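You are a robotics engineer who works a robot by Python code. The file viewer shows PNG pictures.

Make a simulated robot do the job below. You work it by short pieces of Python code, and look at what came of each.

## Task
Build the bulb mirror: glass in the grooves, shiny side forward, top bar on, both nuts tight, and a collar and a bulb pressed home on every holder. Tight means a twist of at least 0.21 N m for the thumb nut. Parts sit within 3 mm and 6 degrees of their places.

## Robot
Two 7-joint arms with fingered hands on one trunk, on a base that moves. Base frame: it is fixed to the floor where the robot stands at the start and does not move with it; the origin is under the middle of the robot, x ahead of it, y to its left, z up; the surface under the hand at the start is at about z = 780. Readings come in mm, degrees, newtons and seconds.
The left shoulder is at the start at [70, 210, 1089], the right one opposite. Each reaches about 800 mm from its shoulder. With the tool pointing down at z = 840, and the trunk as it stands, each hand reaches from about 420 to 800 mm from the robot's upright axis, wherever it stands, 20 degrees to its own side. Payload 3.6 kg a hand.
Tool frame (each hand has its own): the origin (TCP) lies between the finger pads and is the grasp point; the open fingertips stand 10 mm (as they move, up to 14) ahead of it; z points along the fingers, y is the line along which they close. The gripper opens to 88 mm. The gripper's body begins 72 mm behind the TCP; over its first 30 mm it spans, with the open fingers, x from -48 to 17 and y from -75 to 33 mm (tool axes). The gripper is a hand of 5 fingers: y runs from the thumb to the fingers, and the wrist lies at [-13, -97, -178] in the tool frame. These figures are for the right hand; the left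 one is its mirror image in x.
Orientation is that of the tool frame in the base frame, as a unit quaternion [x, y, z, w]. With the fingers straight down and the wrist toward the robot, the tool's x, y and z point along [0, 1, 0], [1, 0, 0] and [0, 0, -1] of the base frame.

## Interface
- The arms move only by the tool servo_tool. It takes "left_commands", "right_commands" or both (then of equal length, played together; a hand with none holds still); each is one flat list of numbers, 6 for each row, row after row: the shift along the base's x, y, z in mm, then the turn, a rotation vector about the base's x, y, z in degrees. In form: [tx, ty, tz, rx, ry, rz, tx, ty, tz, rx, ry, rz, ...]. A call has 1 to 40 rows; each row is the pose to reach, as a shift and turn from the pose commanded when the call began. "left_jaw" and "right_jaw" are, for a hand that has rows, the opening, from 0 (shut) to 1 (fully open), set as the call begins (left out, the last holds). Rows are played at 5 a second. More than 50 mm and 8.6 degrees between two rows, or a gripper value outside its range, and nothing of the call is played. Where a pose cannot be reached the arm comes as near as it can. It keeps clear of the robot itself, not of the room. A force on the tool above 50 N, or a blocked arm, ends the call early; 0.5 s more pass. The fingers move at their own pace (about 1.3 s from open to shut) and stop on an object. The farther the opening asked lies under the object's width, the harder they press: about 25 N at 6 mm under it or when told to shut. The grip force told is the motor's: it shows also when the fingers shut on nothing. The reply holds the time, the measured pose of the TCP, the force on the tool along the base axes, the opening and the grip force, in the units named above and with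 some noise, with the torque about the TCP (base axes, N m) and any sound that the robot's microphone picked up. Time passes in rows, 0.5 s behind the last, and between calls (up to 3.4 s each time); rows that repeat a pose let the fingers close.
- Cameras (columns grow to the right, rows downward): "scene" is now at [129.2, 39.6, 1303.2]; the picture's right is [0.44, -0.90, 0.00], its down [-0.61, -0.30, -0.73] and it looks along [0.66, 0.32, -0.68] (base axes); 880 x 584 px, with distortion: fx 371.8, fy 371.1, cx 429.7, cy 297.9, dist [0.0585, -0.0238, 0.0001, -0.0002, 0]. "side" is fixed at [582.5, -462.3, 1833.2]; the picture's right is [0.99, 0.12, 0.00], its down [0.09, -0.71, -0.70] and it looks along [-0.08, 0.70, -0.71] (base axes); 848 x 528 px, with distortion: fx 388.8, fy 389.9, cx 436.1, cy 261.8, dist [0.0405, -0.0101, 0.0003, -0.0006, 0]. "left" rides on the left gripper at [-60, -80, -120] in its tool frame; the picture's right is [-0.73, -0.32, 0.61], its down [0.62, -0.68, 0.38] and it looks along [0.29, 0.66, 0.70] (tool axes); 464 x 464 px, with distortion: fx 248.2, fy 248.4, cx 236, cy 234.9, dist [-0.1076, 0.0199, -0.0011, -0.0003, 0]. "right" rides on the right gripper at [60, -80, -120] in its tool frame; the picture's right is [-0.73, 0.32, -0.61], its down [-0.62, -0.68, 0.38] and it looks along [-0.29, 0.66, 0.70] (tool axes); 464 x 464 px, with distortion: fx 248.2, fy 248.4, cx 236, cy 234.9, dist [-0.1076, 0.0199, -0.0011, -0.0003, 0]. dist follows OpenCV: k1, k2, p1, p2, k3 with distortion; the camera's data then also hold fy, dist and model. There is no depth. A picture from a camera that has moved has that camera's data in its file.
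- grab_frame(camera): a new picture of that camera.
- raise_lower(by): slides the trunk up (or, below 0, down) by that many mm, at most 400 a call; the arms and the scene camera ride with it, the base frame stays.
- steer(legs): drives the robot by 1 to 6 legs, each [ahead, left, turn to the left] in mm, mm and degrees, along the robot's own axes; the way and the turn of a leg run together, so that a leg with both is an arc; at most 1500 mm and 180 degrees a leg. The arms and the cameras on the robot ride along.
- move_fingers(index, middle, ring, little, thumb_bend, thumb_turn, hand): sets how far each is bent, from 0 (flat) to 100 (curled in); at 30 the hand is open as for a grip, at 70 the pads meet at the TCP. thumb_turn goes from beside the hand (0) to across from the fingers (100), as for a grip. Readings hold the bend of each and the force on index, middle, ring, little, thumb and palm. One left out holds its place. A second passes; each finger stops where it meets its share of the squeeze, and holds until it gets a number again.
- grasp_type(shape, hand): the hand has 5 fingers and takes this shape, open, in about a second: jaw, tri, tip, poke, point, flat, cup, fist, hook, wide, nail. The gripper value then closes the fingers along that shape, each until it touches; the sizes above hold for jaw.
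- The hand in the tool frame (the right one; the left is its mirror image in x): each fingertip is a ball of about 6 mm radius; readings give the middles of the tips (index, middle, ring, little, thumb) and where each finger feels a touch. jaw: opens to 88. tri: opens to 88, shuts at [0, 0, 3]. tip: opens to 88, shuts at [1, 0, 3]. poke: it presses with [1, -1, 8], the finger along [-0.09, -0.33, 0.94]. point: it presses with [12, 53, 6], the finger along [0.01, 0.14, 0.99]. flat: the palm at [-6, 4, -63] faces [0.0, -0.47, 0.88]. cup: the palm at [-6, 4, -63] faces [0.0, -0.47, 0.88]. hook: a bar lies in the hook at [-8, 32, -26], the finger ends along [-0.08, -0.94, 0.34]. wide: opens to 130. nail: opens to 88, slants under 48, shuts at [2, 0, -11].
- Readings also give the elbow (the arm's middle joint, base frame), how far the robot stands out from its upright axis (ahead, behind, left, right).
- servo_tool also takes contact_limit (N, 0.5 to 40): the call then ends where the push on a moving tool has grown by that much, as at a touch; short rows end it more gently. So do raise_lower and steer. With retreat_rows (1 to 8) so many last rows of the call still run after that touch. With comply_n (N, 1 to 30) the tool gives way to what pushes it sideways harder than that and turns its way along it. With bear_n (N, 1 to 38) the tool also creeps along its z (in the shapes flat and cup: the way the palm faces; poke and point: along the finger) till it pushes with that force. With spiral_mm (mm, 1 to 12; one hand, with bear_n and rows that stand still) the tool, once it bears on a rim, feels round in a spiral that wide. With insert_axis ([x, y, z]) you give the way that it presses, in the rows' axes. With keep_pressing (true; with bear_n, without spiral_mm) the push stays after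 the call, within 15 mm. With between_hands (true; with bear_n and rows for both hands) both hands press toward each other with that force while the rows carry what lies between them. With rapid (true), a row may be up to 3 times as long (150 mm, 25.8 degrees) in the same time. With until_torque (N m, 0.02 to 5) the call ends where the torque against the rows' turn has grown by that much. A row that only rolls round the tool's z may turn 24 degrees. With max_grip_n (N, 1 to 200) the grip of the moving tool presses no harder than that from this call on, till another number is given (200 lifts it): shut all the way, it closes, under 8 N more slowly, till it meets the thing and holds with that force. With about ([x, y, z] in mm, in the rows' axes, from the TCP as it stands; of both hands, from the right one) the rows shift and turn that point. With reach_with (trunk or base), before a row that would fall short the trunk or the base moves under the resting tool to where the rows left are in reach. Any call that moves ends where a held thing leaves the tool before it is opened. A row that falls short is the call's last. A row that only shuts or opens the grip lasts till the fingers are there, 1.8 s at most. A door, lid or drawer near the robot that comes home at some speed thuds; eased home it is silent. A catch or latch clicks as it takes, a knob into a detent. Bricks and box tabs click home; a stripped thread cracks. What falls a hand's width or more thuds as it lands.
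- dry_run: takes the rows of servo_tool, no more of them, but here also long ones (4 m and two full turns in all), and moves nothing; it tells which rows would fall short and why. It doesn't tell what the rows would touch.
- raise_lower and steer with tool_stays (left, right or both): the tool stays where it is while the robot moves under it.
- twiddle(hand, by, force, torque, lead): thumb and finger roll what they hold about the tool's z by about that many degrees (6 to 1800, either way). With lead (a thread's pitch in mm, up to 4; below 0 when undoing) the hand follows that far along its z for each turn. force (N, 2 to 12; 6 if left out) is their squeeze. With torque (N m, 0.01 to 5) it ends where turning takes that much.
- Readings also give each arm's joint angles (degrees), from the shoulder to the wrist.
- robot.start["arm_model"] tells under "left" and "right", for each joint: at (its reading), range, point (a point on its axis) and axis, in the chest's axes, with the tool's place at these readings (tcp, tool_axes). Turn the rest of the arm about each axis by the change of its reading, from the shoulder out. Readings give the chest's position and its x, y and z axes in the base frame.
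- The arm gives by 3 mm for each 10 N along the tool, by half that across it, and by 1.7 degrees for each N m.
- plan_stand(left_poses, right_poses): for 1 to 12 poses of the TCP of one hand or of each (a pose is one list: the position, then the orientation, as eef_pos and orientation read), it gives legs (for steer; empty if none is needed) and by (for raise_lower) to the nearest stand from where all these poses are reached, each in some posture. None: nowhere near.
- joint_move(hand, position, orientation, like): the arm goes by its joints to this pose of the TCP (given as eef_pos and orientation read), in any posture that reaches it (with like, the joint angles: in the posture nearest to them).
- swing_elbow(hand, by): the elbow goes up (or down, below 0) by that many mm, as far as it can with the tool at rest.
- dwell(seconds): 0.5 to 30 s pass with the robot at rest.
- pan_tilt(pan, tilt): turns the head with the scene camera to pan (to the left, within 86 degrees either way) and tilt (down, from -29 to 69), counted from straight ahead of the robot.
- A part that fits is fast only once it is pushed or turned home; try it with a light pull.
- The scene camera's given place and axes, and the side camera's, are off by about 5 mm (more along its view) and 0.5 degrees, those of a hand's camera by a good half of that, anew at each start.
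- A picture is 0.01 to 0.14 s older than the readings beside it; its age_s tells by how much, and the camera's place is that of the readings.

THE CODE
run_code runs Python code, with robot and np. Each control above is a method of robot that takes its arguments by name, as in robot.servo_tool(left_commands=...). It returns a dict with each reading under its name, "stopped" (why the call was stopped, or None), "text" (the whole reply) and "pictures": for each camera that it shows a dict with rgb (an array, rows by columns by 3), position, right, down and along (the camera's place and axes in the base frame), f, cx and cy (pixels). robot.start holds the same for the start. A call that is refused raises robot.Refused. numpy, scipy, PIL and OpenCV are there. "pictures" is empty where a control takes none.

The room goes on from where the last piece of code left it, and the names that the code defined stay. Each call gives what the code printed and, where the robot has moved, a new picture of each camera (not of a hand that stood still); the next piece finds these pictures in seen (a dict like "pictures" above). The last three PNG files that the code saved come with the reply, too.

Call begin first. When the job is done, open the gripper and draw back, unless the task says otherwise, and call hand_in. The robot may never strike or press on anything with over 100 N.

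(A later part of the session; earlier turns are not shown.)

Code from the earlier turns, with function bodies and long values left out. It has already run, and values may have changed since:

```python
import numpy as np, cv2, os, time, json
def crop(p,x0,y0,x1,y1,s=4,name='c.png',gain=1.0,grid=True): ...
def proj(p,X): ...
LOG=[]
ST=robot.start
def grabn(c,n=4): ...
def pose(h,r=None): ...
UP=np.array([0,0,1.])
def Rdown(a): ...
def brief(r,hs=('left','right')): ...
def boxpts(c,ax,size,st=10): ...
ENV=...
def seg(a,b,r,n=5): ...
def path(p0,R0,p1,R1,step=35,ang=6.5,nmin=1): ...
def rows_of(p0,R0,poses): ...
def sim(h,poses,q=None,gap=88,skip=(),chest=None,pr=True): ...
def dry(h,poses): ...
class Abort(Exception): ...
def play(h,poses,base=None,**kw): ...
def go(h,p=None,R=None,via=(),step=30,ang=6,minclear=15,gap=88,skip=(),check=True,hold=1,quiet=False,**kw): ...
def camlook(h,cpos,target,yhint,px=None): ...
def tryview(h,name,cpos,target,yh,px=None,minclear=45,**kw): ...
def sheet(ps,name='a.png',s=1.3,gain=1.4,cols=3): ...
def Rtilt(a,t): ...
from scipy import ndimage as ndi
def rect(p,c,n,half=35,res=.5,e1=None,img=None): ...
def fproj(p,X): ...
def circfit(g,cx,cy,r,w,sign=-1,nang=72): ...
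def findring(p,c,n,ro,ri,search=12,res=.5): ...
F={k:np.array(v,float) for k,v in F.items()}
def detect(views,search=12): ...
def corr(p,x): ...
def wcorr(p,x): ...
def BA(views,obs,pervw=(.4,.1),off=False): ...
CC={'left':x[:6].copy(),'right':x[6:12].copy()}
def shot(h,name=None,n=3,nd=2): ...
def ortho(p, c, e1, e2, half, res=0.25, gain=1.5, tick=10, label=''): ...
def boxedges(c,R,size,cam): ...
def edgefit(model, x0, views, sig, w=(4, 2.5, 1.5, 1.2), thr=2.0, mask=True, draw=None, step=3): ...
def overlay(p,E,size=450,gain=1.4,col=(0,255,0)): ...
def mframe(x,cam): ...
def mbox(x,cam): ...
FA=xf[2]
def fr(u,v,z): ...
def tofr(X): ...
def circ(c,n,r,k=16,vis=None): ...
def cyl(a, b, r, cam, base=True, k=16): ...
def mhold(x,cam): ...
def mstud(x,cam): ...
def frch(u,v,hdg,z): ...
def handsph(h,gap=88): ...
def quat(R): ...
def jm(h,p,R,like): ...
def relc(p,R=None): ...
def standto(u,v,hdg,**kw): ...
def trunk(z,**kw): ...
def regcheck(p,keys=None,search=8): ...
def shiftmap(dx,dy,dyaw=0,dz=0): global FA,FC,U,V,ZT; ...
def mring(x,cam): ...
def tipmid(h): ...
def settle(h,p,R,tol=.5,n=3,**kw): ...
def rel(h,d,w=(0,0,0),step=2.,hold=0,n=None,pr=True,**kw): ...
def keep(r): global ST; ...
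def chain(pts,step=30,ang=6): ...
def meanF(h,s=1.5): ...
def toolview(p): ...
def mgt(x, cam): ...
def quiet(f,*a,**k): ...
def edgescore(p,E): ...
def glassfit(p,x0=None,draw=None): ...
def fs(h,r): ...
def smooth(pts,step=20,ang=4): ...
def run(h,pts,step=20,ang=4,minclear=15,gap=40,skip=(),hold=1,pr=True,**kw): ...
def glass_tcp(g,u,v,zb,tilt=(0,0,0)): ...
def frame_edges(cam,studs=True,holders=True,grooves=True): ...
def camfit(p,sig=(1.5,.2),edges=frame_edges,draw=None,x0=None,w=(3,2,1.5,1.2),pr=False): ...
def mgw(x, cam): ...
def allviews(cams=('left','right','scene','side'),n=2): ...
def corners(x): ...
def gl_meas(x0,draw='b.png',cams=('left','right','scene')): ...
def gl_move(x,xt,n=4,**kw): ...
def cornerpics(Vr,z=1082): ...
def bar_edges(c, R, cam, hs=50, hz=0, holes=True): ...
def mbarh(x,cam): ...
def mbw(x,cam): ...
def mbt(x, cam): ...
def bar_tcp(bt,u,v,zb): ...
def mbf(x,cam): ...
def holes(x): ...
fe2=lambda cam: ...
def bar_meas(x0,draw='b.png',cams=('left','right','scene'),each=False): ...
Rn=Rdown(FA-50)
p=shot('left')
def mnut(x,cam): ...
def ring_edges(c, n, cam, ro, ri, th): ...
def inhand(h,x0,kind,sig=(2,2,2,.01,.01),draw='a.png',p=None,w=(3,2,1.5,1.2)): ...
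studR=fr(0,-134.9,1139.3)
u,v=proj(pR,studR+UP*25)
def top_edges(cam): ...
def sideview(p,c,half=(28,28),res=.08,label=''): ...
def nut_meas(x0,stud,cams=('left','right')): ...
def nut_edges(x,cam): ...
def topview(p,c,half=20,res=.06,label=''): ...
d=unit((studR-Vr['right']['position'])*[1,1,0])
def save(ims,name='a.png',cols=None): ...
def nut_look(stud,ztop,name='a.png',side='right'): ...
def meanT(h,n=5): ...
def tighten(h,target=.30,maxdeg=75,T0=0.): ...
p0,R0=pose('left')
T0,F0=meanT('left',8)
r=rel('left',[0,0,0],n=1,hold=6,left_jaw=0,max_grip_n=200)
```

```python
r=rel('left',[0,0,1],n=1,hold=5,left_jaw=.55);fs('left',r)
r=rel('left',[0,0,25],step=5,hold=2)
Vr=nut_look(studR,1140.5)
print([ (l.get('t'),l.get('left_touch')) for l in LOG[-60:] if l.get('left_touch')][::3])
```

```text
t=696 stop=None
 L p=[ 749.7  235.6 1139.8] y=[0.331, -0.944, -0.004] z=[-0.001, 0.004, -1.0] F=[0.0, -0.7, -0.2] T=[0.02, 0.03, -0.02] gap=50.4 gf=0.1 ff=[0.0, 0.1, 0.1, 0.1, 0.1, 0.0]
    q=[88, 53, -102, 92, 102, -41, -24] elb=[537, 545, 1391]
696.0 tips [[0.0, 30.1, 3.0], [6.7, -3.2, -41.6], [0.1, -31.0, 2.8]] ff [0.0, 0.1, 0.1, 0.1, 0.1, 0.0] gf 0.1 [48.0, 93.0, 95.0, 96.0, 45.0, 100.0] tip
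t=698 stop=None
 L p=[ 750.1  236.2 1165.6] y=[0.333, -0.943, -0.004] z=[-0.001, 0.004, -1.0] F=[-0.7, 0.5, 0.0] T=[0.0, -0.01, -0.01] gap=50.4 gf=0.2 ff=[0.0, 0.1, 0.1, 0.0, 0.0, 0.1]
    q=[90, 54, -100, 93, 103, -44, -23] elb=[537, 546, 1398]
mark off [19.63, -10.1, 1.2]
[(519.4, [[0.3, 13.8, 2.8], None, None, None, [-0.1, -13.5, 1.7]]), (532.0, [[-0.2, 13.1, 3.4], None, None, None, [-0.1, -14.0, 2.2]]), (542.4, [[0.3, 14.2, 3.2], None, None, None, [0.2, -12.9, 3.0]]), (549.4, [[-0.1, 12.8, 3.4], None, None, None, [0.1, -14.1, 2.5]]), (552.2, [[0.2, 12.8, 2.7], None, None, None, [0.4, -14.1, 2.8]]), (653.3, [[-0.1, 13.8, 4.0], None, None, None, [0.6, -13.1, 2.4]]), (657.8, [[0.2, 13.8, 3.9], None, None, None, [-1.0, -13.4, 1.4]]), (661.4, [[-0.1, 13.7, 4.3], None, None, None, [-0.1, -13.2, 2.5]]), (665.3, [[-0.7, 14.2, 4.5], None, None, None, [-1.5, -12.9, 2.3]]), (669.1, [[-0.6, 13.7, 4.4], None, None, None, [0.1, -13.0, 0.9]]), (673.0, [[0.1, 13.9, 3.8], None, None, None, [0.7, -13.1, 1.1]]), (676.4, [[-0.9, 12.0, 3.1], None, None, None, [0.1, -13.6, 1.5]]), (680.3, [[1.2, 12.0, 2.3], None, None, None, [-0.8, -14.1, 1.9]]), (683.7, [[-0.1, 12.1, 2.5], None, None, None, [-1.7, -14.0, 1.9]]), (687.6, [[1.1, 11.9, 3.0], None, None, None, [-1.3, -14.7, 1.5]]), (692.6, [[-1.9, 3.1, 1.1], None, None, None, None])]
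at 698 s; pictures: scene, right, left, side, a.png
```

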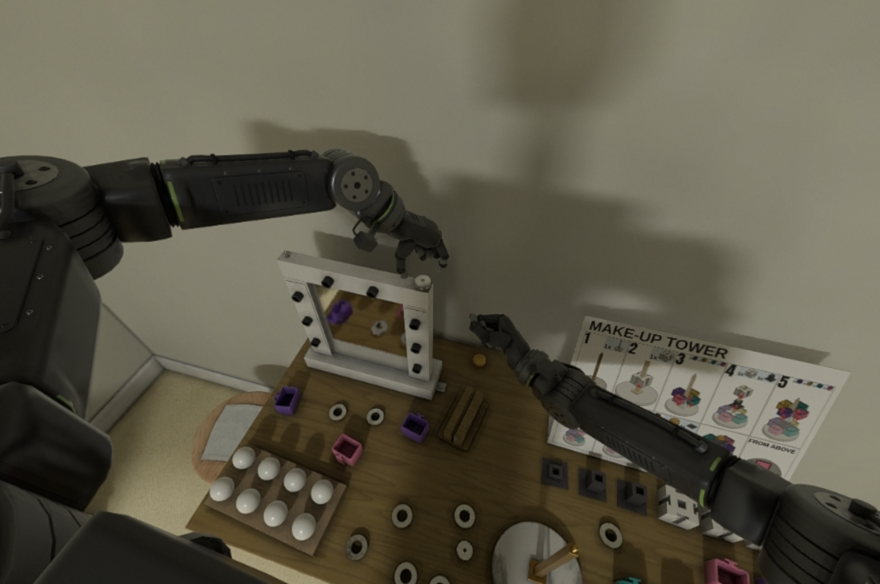

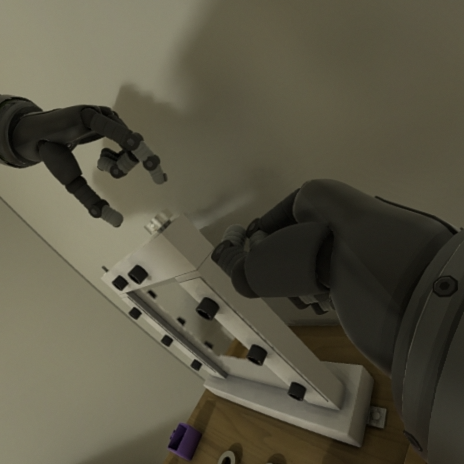

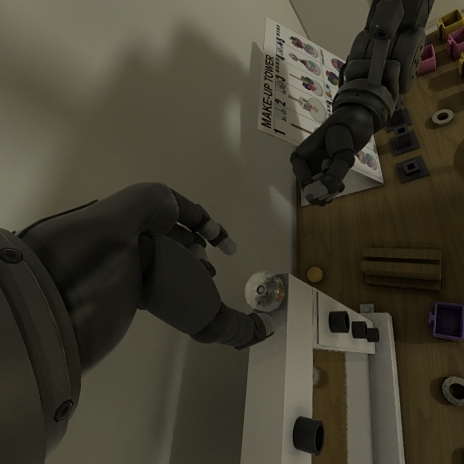

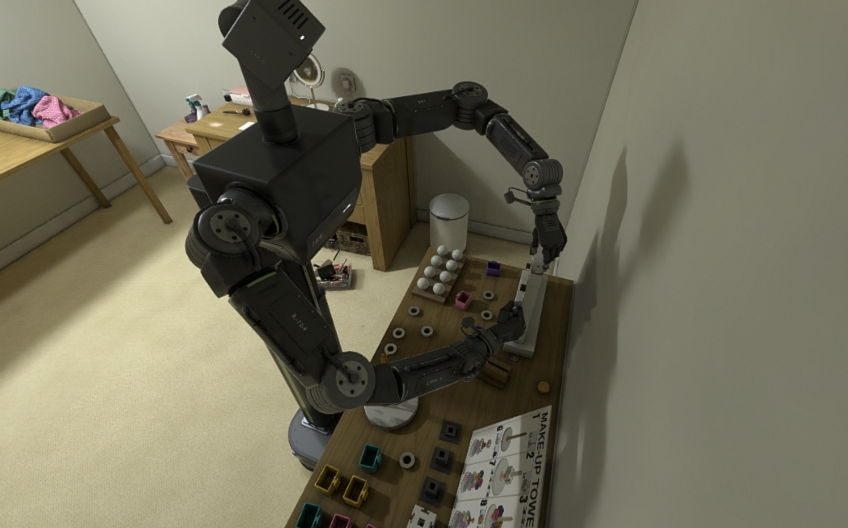

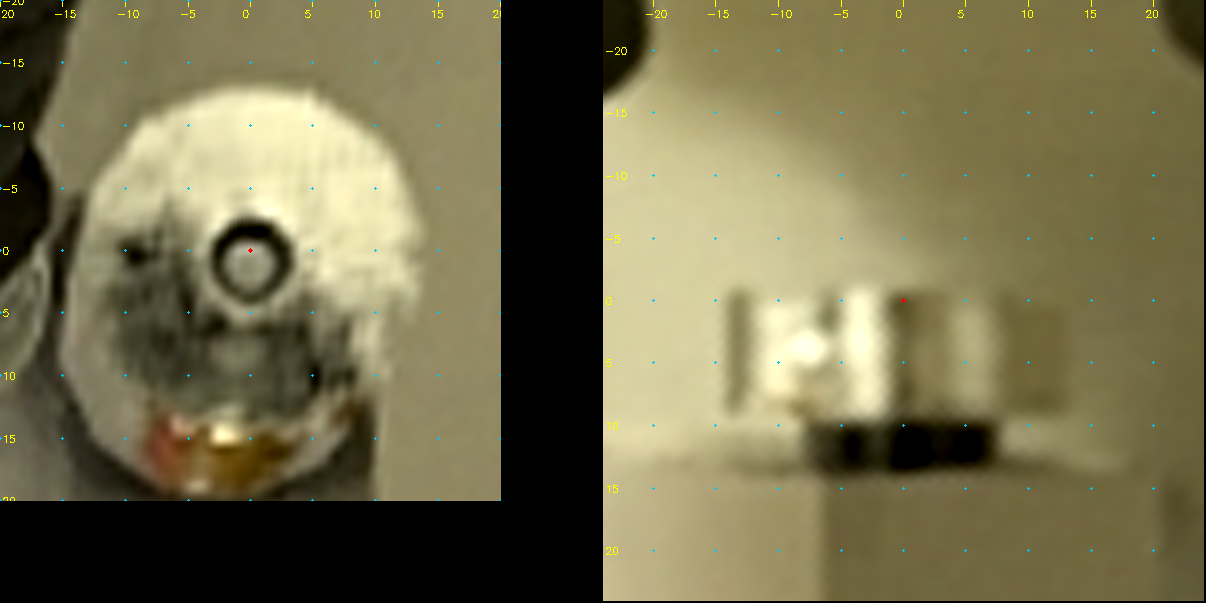

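```python
def nut_center(h,ztop=1140.2,name='b.png'):
    # dark centre ring of the nut, seen from the hand, in the tool frame
    p=grabn(h,3);q=toolview(p);p0,R0=pose(h);zt=p0[2]-ztop
    im,e1,e2,_=rect(q,[0,0,zt],[0,0,1],9,.1,[1,0,0]);g=im.mean(2)
    yy,xx=np.mgrid[-50:51,-50:51]*.1;rr=np.hypot(xx,yy);T=ndi.gaussian_filter(-((rr<3.4)&(rr>2.2)).astype(np.float32)-.4*(rr<=2.2),3).astype(np.float32)
    m=cv2.matchTemplate(g,T,cv2.TM_CCOEFF_NORMED);j,i=np.unravel_index(m.argmax(),m.shape);x=np.array([(i+50)*.1-9,(j+50)*.1-9,zt])
    save([ortho(q,x,[1,0,0],[0,1,0],18,.08,0,5)],name);print('  nut in tool',x,'m %.2f'%m.max());return x
keep(robot.grasp_type(shape='tri',hand='left'))
go('left',studR*[1,1,0]+UP*1160,Rdown(FA-10),ang=5,check=False,quiet=True,left_jaw=.5)
go('left',studR*[1,1,0]+UP*1137,Rdown(FA-10),step=4,check=False,hold=2,quiet=True,contact_limit=3)
keep(robot.dwell(seconds=.5));x=nut_center('left');print(pose('left')[0],ST['left_fingertips'])
```

```text
nut in tool [-0.3  0.2 -5.1] m 0.56
[ 751.6  234.9 1135.1] [[-7.3, 28.8, 3.1], [6.7, 28.8, 3.4], [20.8, -6.0, -46.4], [29.8, -6.5, -51.8], [0.3, -27.9, 2.3]]
at 703 s; pictures: scene, left, side, b.png
```

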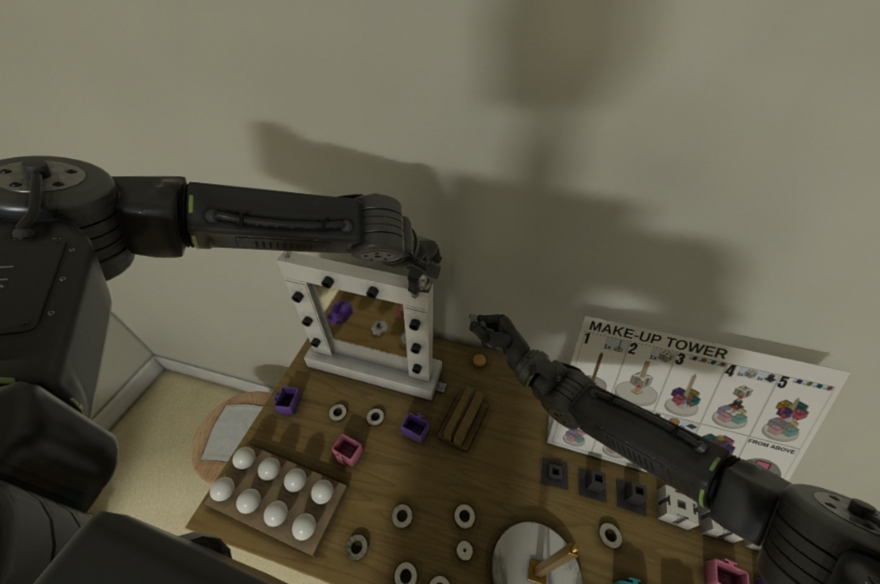

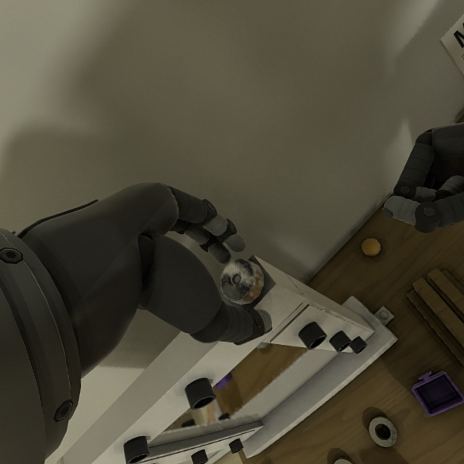

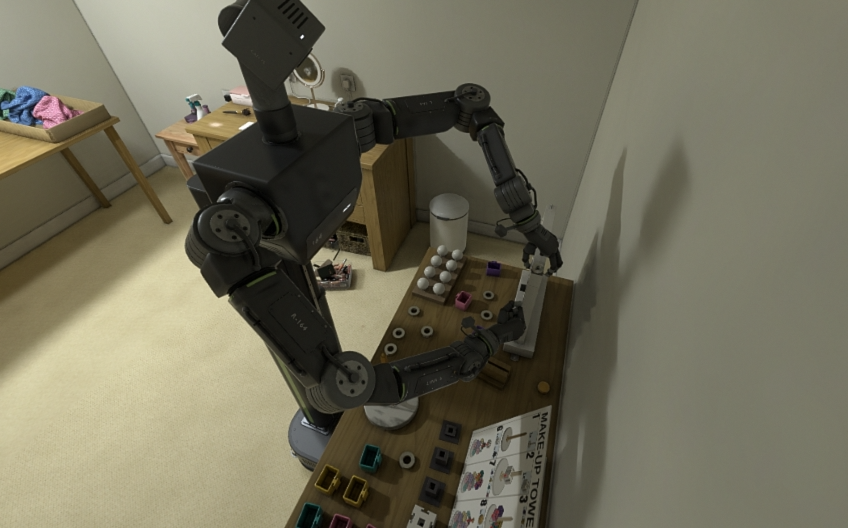

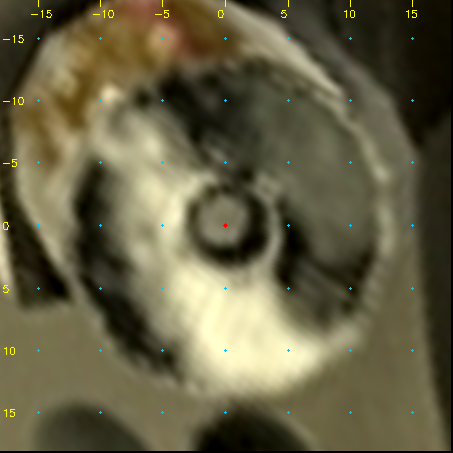

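```python
rel('left',[0,0,1.7],n=1,hold=1,pr=False)
r=rel('left',[0,0,0],n=1,hold=7,left_jaw=0,max_grip_n=200);fs('left',r);print(r.get('left_touch'))
r=keep(robot.move_fingers(little=100,hand='left'));fs('left',r)
print(meanT('left',4))
Vr=nut_look(studR,1140.2)
```

```text
t=707 stop=None
 L p=[ 751.8  235.8 1136.9] y=[0.928, -0.373, 0.003] z=[0.003, -0.001, -1.0] F=[-0.2, 1.3, 0.4] T=[-0.03, 0.0, 0.08] gap=16.7 gf=24.7 ff=[10.4, 11.5, 0.0, 0.1, 23.1, 0.0]
    q=[90, 51, -106, 106, 51, -54, 64] elb=[543, 538, 1396]
706.7 tips [[-7.2, 14.2, 2.5], [7.7, 14.8, 2.7], [-0.8, -16.9, 2.3]] ff [10.4, 11.5, 0.0, 0.1, 23.1, 0.0] gf 24.7 [63.0, 62.0, 100.0, 100.0, 59.0, 100.0] tri
[[-6.7, 11.5, 2.9], [5.8, 11.8, 2.7], None, None, [0.0, -13.5, 2.3]]
707.6 tips [[-7.2, 14.2, 2.5], [7.7, 14.8, 2.7], [-0.8, -16.9, 2.3]] ff [10.3, 11.5, 0.1, 0.0, 23.1, 0.0] gf 22.8 [63.0, 62.0, 100.0, 100.0, 59.0, 100.0] fingers
(array([ 0., -0.,  0.]), array([-0.9,  1. ,  0. ]))
mark off [-0.19, -1.51, 0.9]
at 710 s; pictures: scene, left, side, a.png
```

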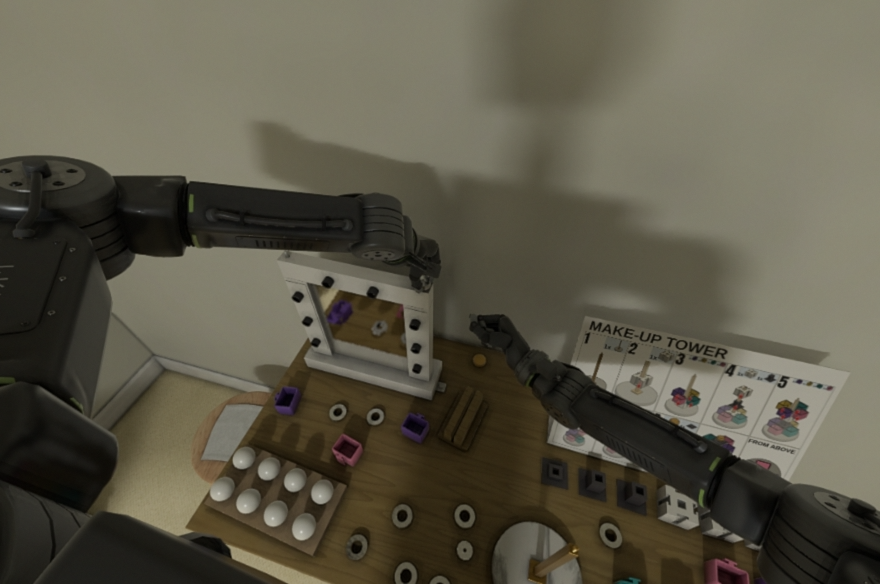

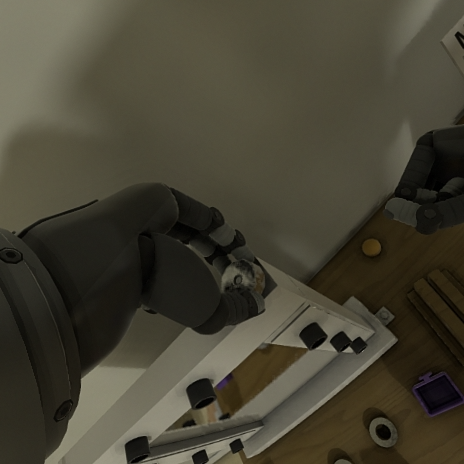

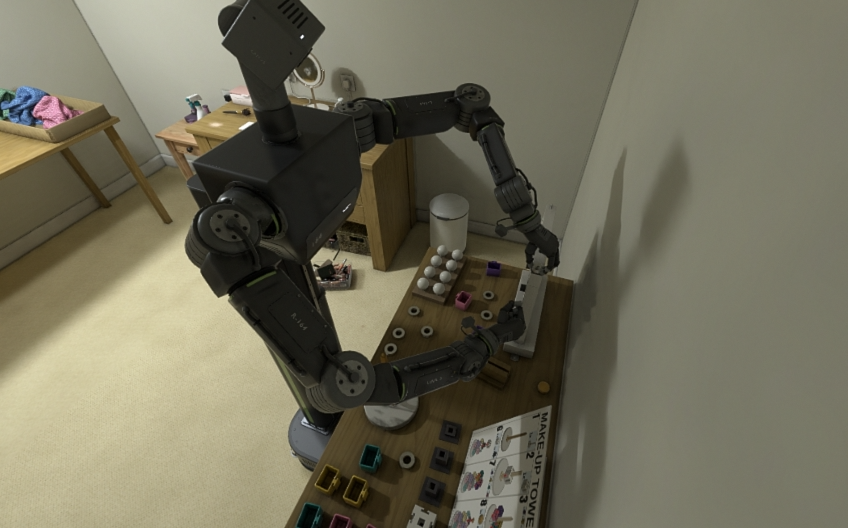

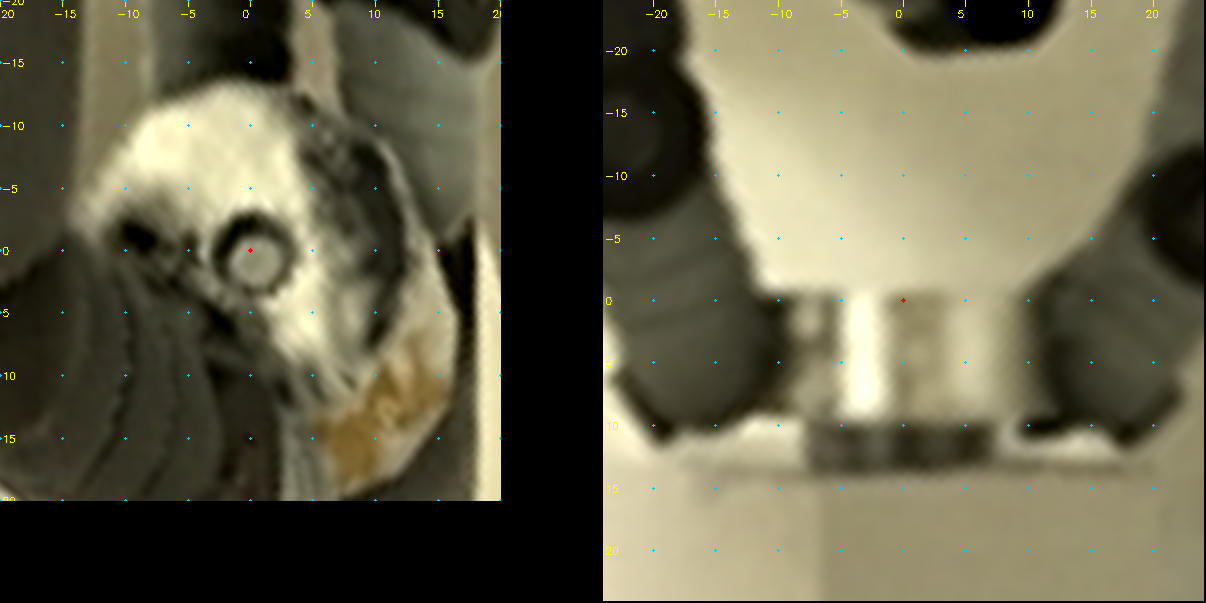

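```python
def tighten(h,stud,target=.30,maxdeg=50,obs='right'):
    tot=0;tz=0;ims=[]
    def pic(lbl):
        if obs: ims.append(sideview(corr(grabn(obs,1),CC[obs]),stud-UP*5,(18,10),.08,lbl))
    pic('0')
    while tot<maxdeg:
        st=4 if tz<target*.55 else 3
        rel(h,[0,0,0],[0,0,-st],n=2,hold=0,pr=False);tot+=st
        T,Fm=meanT(h,4);tz=T[2]
        if tz>target*.85: T2,Fm=meanT(h,4);tz=(T[2]+T2[2])/2
        t=ST[h+'_fingertips'];print(tot,'Tz %.3f'%tz,Fm,t[0],t[1],t[4],ST[h+'_finger forces'],ST['stopped']);pic('%d %.2f'%(tot,tz))
        if tz>=target or np.linalg.norm(Fm)>7 or ST[h+'_finger forces'][4]<12: break
    if ims: save(ims,'b.png',4)
    return tz
tz=tighten('left',studR,.30,45)
```

```text
4 Tz 0.065 [-1.7  1.7  0.2] [-7.2, 14.2, 2.5] [7.6, 14.5, 2.8] [-2.5, -17.3, 1.9] [10.5, 11.6, 0.1, 0.1, 24.1, 0.0] None
8 Tz 0.107 [-0.2  3.1  0.1] [-7.2, 14.2, 2.5] [7.6, 14.5, 2.8] [-2.9, -16.7, 1.5] [11.1, 12.7, 0.1, 0.1, 24.0, 0.0] None
12 Tz 0.107 [-1.1  3.7 -0. ] [-7.2, 14.2, 2.5] [7.8, 13.3, 3.1] [-4.9, -18.3, 1.8] [10.5, 12.3, 0.0, 0.0, 24.7, 0.0] None
16 Tz 0.090 [-0.5  0.8  0.1] [-7.2, 14.2, 2.5] [7.8, 13.3, 3.1] [-6.8, -17.4, 2.3] [10.1, 12.3, 0.1, 0.0, 24.2, 0.1] None
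20 Tz 0.048 [-2.4  1.   0. ] [-7.2, 14.2, 2.5] [7.8, 13.3, 3.1] [-6.8, -17.4, 2.3] [9.7, 12.7, 0.0, 0.1, 23.8, 0.0] None
24 Tz 0.085 [-2.3  1.2 -0. ] [-7.6, 13.1, 2.8] [7.8, 13.3, 3.1] [-8.2, -17.1, 1.7] [9.7, 13.1, 0.0, 0.1, 24.1, 0.0] None
28 Tz 0.130 [-0.5  1.3 -0.1] [-7.6, 14.3, 4.1] [7.8, 13.3, 3.1] [-9.3, -16.6, 2.2] [10.1, 14.3, 0.0, 0.0, 24.0, 0.0] None
32 Tz 0.125 [ 0.   0.7 -0. ] [-7.6, 14.3, 4.1] [7.9, 11.5, 2.9] [-10.1, -15.5, 2.6] [10.8, 15.0, 0.1, 0.1, 24.3, 0.0] None
36 Tz 0.170 [0.8 1.1 0.1] [-7.6, 14.3, 4.1] [8.4, 12.3, 2.2] [-10.7, -14.7, 1.9] [10.9, 15.6, 0.2, 0.1, 24.7, 0.1] None
39 Tz 0.178 [0.8 0.9 0.1] [-7.6, 14.3, 4.1] [8.4, 12.3, 2.2] [-12.2, -15.1, 0.9] [11.0, 16.2, 0.0, 0.0, 25.2, 0.0] None
42 Tz 0.190 [2.7 0.6 0.1] [-7.6, 14.3, 4.1] [9.0, 10.9, 2.1] [-12.7, -14.1, 0.9] [11.4, 17.8, 0.1, 0.0, 25.2, 0.1] None
45 Tz 0.217 [ 3.2 -0.6 -0. ] [-7.6, 14.3, 4.1] [9.0, 10.9, 2.1] [-13.6, -14.0, 1.1] [12.6, 18.5, 0.1, 0.0, 25.7, 0.0] None
at 745 s; pictures: scene, left, side, b.png
```

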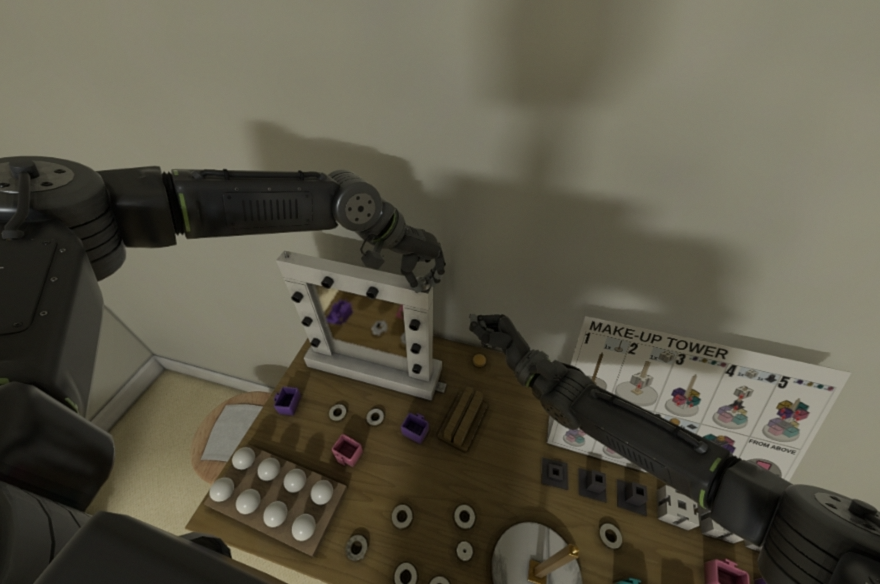

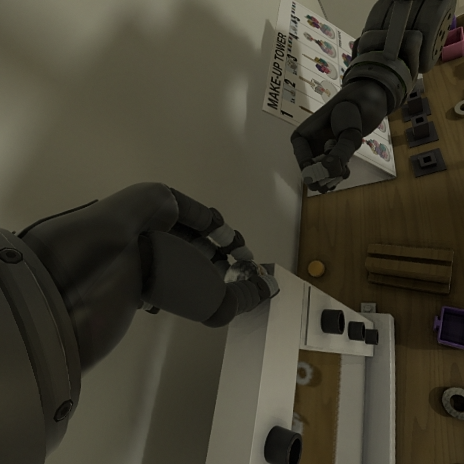

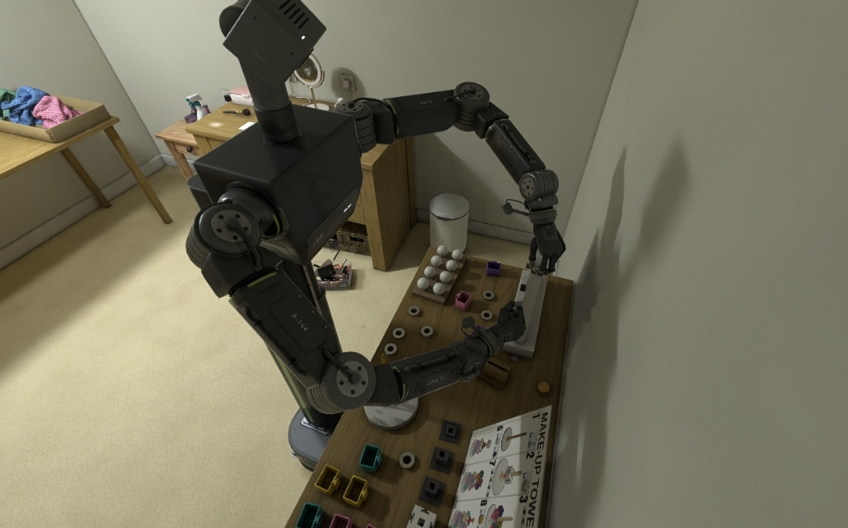

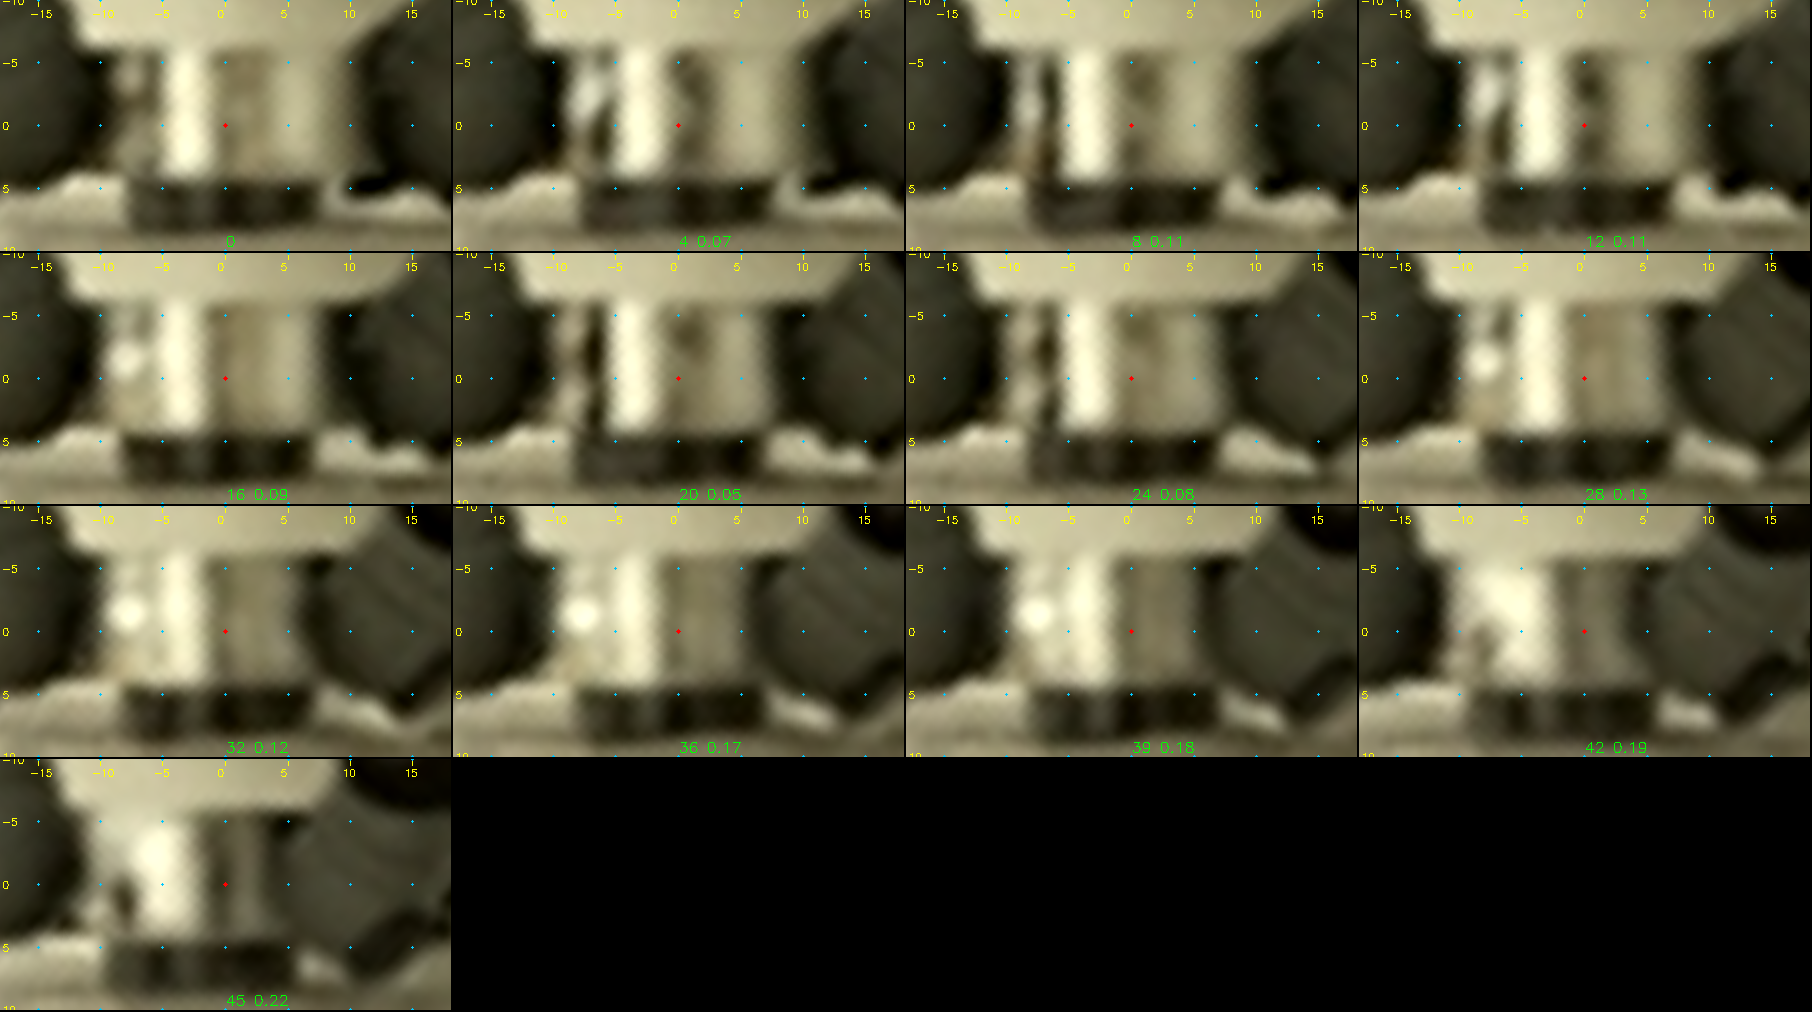

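```python
r=keep(robot.move_fingers(index=48,middle=48,thumb_bend=48,hand='left'));fs('left',r)
rel('left',[0,0,25],step=5,hold=1,pr=False)
keep(robot.grasp_type(shape='tip',hand='left'))
def nut_ready(h,stud,heading,z=1137.2):
    go(h,stud*[1,1,0]+UP*1160,Rdown(FA+heading),ang=5,check=False,quiet=True,**{h+'_jaw':.45})
    go(h,stud*[1,1,0]+UP*z,Rdown(FA+heading),step=4,check=False,hold=2,quiet=True,contact_limit=3)
    rs=[robot.dwell(seconds=.5) for _ in range(3)];keep(rs[-1]);ST[h+'_eef_pos']=list(np.mean([r[h+'_eef_pos'] for r in rs],0))
    x=nut_center(h);p0,R0=pose(h);e=R0@[x[0],x[1],0];e[2]=z-p0[2];print('  corr',e)
    if np.linalg.norm(e)<4: rel(h,e,n=1,hold=2,pr=False)
nut_ready('left',studR,-10)
r=keep(robot.twiddle(hand='left',by=150,force=12,torque=0.28));brief(r,('left',));print(r['stopped'])
Vr=nut_look(studR,1140.2)
```

```text
746.8 tips [[-5.2, 30.5, 3.2], [8.6, 30.2, 2.5], [3.8, -30.2, 2.2]] ff [0.0, 0.0, 0.1, 0.0, 0.1, 0.1] gf 0.1 [48.0, 48.0, 100.0, 100.0, 47.0, 100.0] fingers
  nut in tool [ 0.6  0.8 -3.5] m 0.69
  corr [1.  0.3 0.5]
  >> fingers rolled: 71.0
  >> strokes: 3
t=778 stop=the twist at the wrist rose to the torque asked for
 L p=[ 752.   235.7 1137.3] y=[0.929, -0.371, -0.006] z=[-0.006, 0.001, -1.0] F=[0.3, -0.5, -0.7] T=[0.01, -0.01, 0.0] gap=43.6 gf=0.0 ff=[0.1, 0.0, 0.0, 0.0, 0.0, 0.1]
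    q=[93, 51, -109, 106, 52, -52, 65] elb=[543, 533, 1403]
the twist at the wrist rose to the torque asked for
mark off [0.34, -1.21, 0.9]
at 778 s; pictures: scene, left, side, b.png, a.png
```

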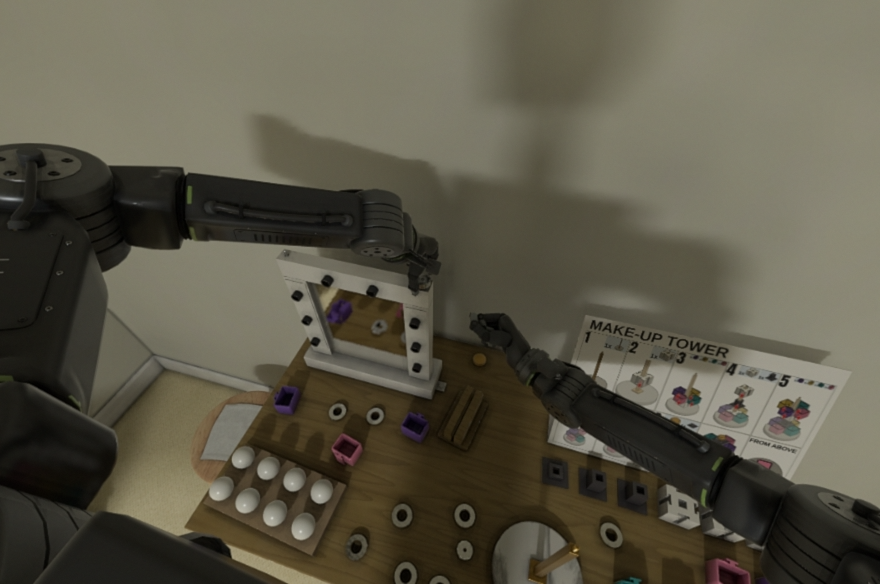

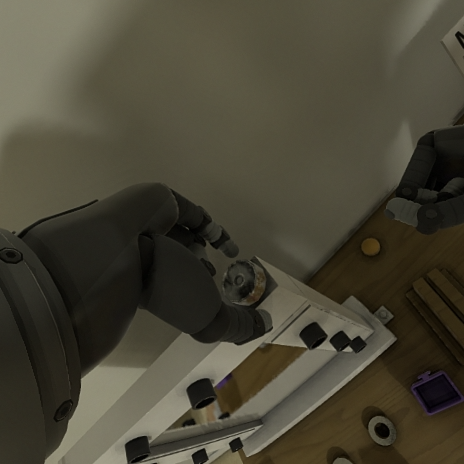

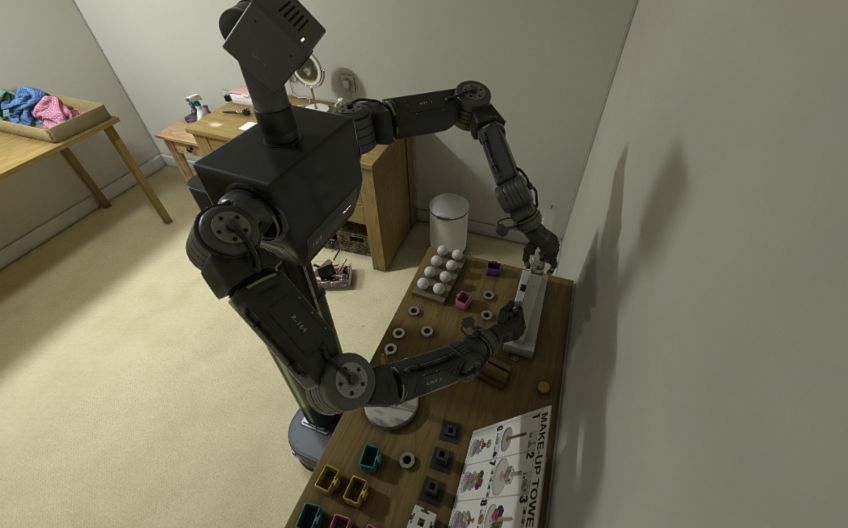

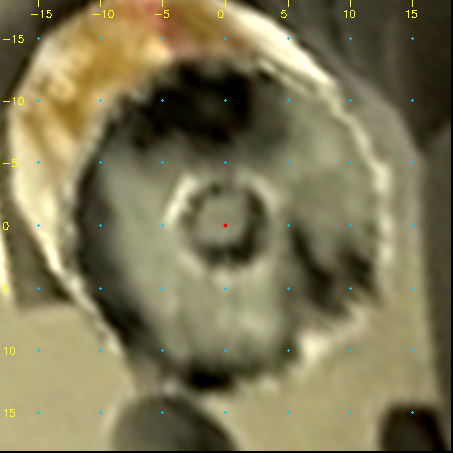

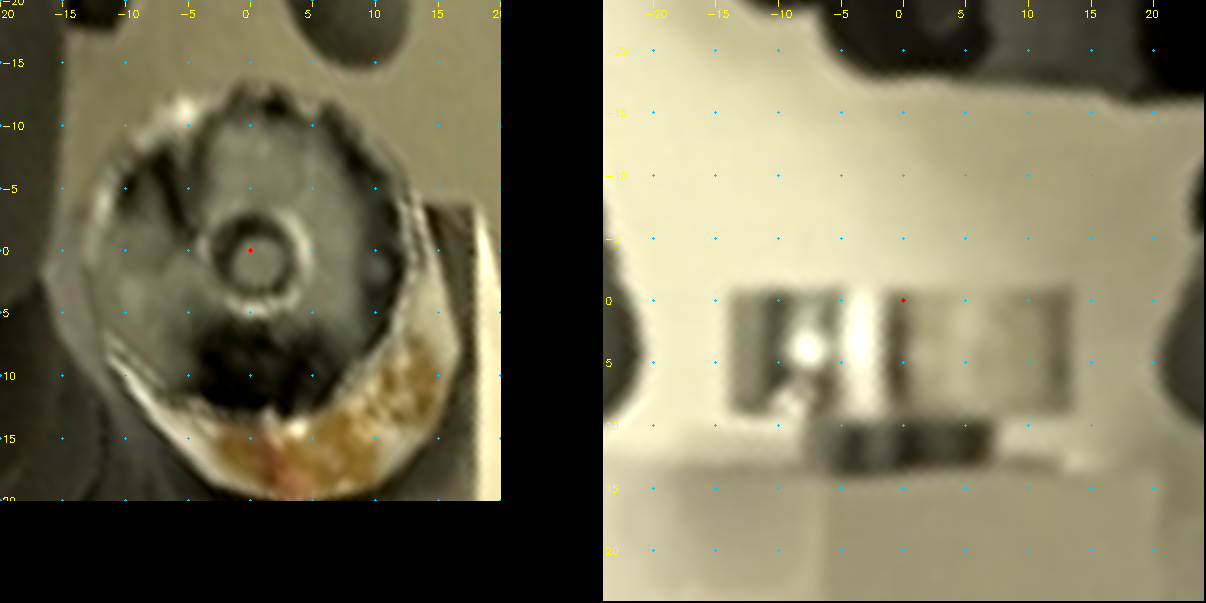

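```python
def nut_top(h,stud,name):
    p=camfit(corr(grabn(h,3),CC[h]),(1.5,.2),edges=top_edges)[0];return topview(p,stud*[1,1,0]+UP*1140.2,20,.06,name)
a=nut_top('left',studR,'before')
r=keep(robot.twiddle(hand='left',by=120,force=12,torque=0.32));brief(r,('left',));print(r['text'].split('\n')[-3:])
save([a,nut_top('left',studR,'after')],'a.png')
```

```text
>> fingers rolled: 98.0
  >> strokes: 4
t=815 stop=the twist at the wrist rose to the torque asked for
 L p=[ 752.4  236.2 1137.2] y=[0.999, -0.045, -0.007] z=[-0.007, 0.002, -1.0] F=[-0.2, -0.4, -0.8] T=[-0.02, -0.01, -0.03] gap=43.8 gf=0.0 ff=[0.0, 0.0, 0.1, 0.0, 0.1, 0.0]
    q=[88, 48, -104, 107, 46, -68, 84] elb=[552, 518, 1392]
['fingers rolled: 98.0', 'strokes: 4', 'stopped: the twist at the wrist rose to the torque asked for']
at 815 s; pictures: scene, left, side, a.png
```

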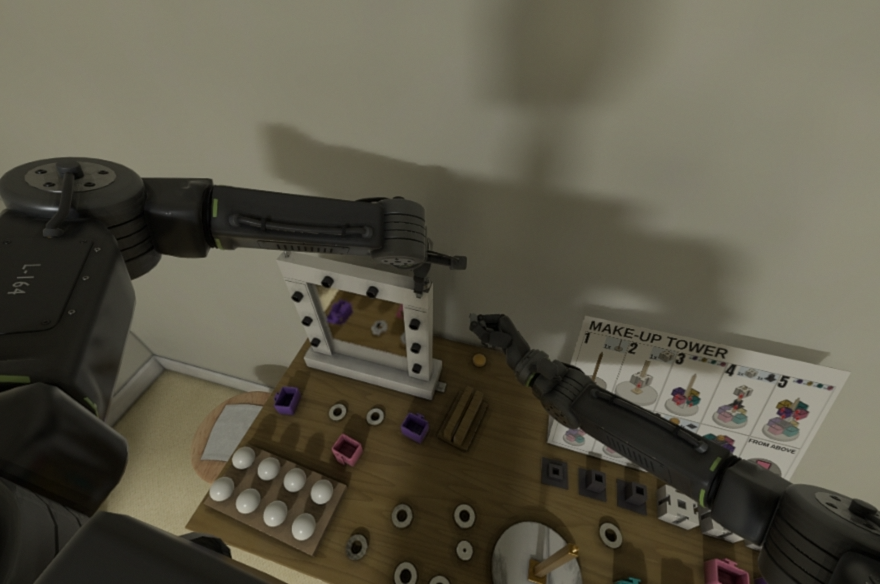

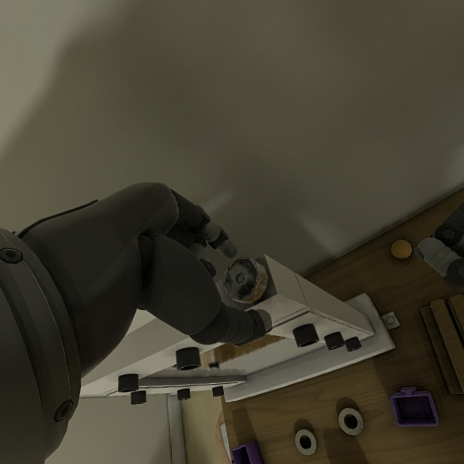

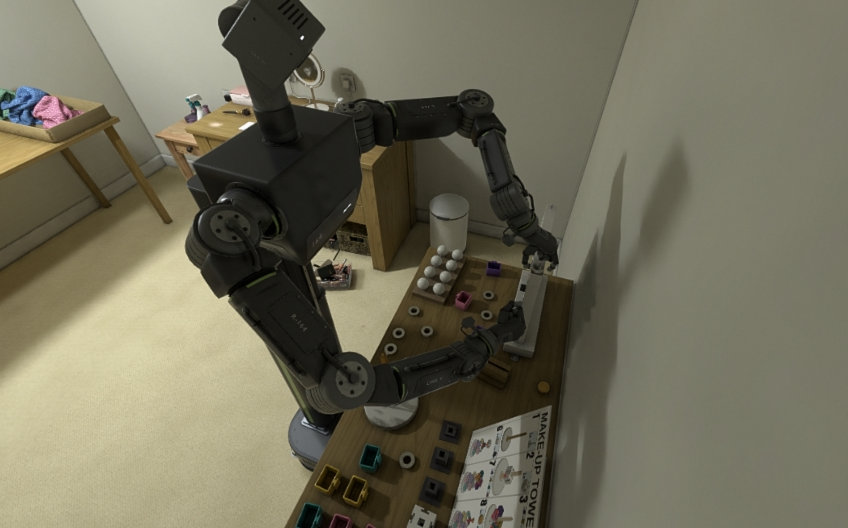

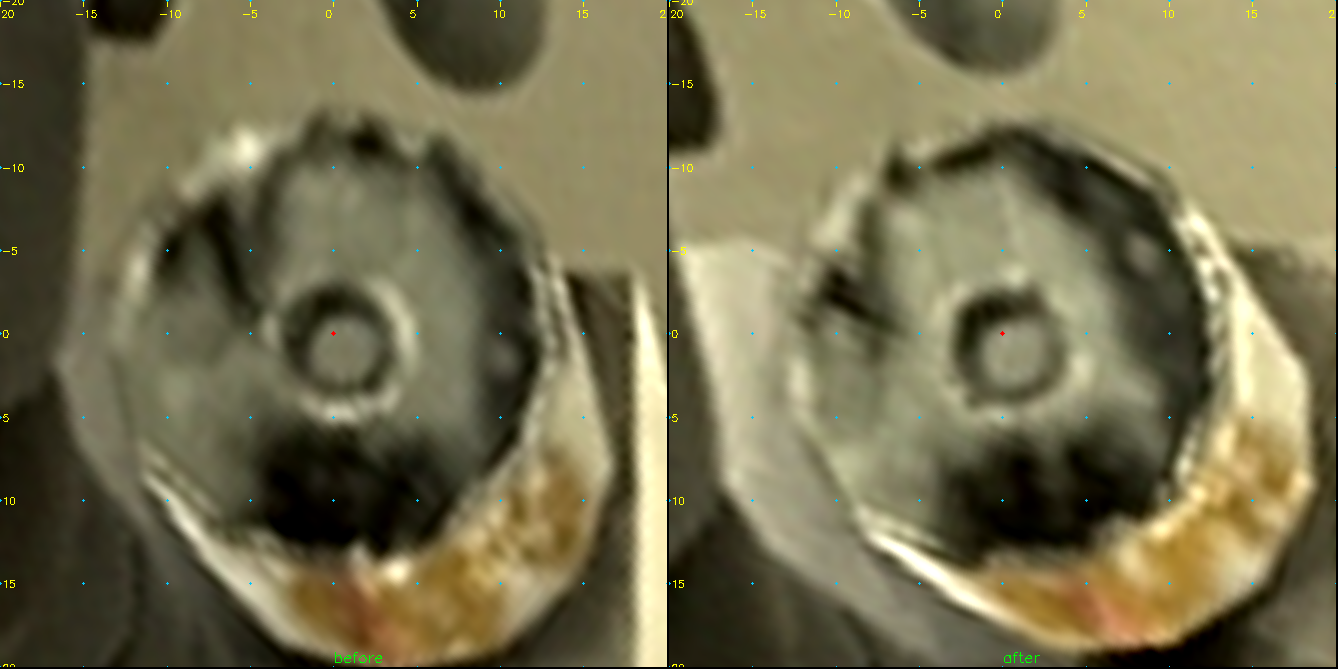

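```python
rel('left',[0,0,60],step=10,hold=1,pr=False)
run('right',[(fr(-60,-400,1150),pose('right')[1]),(fr(-60,-650,1250),Rtilt(FA+10,15)),(fr(-170,-820,1350),Rtilt(FA-10,15))],step=30,ang=6,gap=20,minclear=35,pr=False)
ENV['nuts']=np.vstack([boxpts(fr(0,s*135,1133),FA,(28,28,14),5) for s in (1,-1)])
ENV['disc']=np.array([[401+r*np.cos(t),8.5+r*np.sin(t),797] for r in (20,40,60,78) for t in np.linspace(0,6.28,60)])
Rn=Rdown(FA-40);n2=F['n2'].copy()
run('left',[(fr(-120,-150,1180),Rdown(FA-30)),(fr(-230,-250,980),Rn),(n2+UP*45,Rn)],step=25,gap=44,left_jaw=.5,max_grip_n=10)
p=shot('left');d=findring(p,n2,UP,13.9,2.5,search=6);print(d)
u,v=proj(p,n2);crop(p,u-35,v-35,u+35,v+35,8,'b.png',1.8)
```

```text
Traceback (most recent call last):
  File "code81", line 3, in <module>
    run('right',[(fr(-60,-400,1150),pose('right')[1]),(fr(-60,-650,1250),Rtilt(FA+10,15)),(fr(-170,-820,1350),Rtilt(FA-10,15))],step=30,ang=6,gap=20,minclear=35,pr=False)
    ~~~^^^^^^^^^^^^^^^^^^^^^^^^^^^^^^^^^^^^^^^^^^^^^^^^^^^^^^^^^^^^^^^^^^^^^^^^^^^^^^^^^^^^^^^^^^^^^^^^^^^^^^^^^^^^^^^^^^^^^^^^^^^^^^^^^^^^^^^^^^^^^^^^^^^^^^^^^^^^^^^^^^^
  File "code42", line 11, in run
    if 'every row is in reach' not in d['text']: raise Abort(d['text'])
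                                                 ^^^^^^^^^^^^^^^^^^^^^^
Abort: right hand would fall short: row 18, 19, 20, 21, 22, 23, 24, 25, 26, 27, 28, 29, 30, 31, 32 (row 18: joint 3, 7 at its end (1 is at the shoulder); short by 14.0 mm and 5.0 degrees; another posture of the arm reaches the last pose; with reach_with the robot looks for a place from which the rows are in reach)
right fingertips at the last pose, as now bent (base frame): [[431.0, -391.0, 1395.0], [425.0, -403.0, 1395.0], [417.0, -414.0, 1399.0], [413.0, -423.0, 1402.0], [460.0, -391.0, 1370.0]]
at 817 s; pictures: scene, left, side
```

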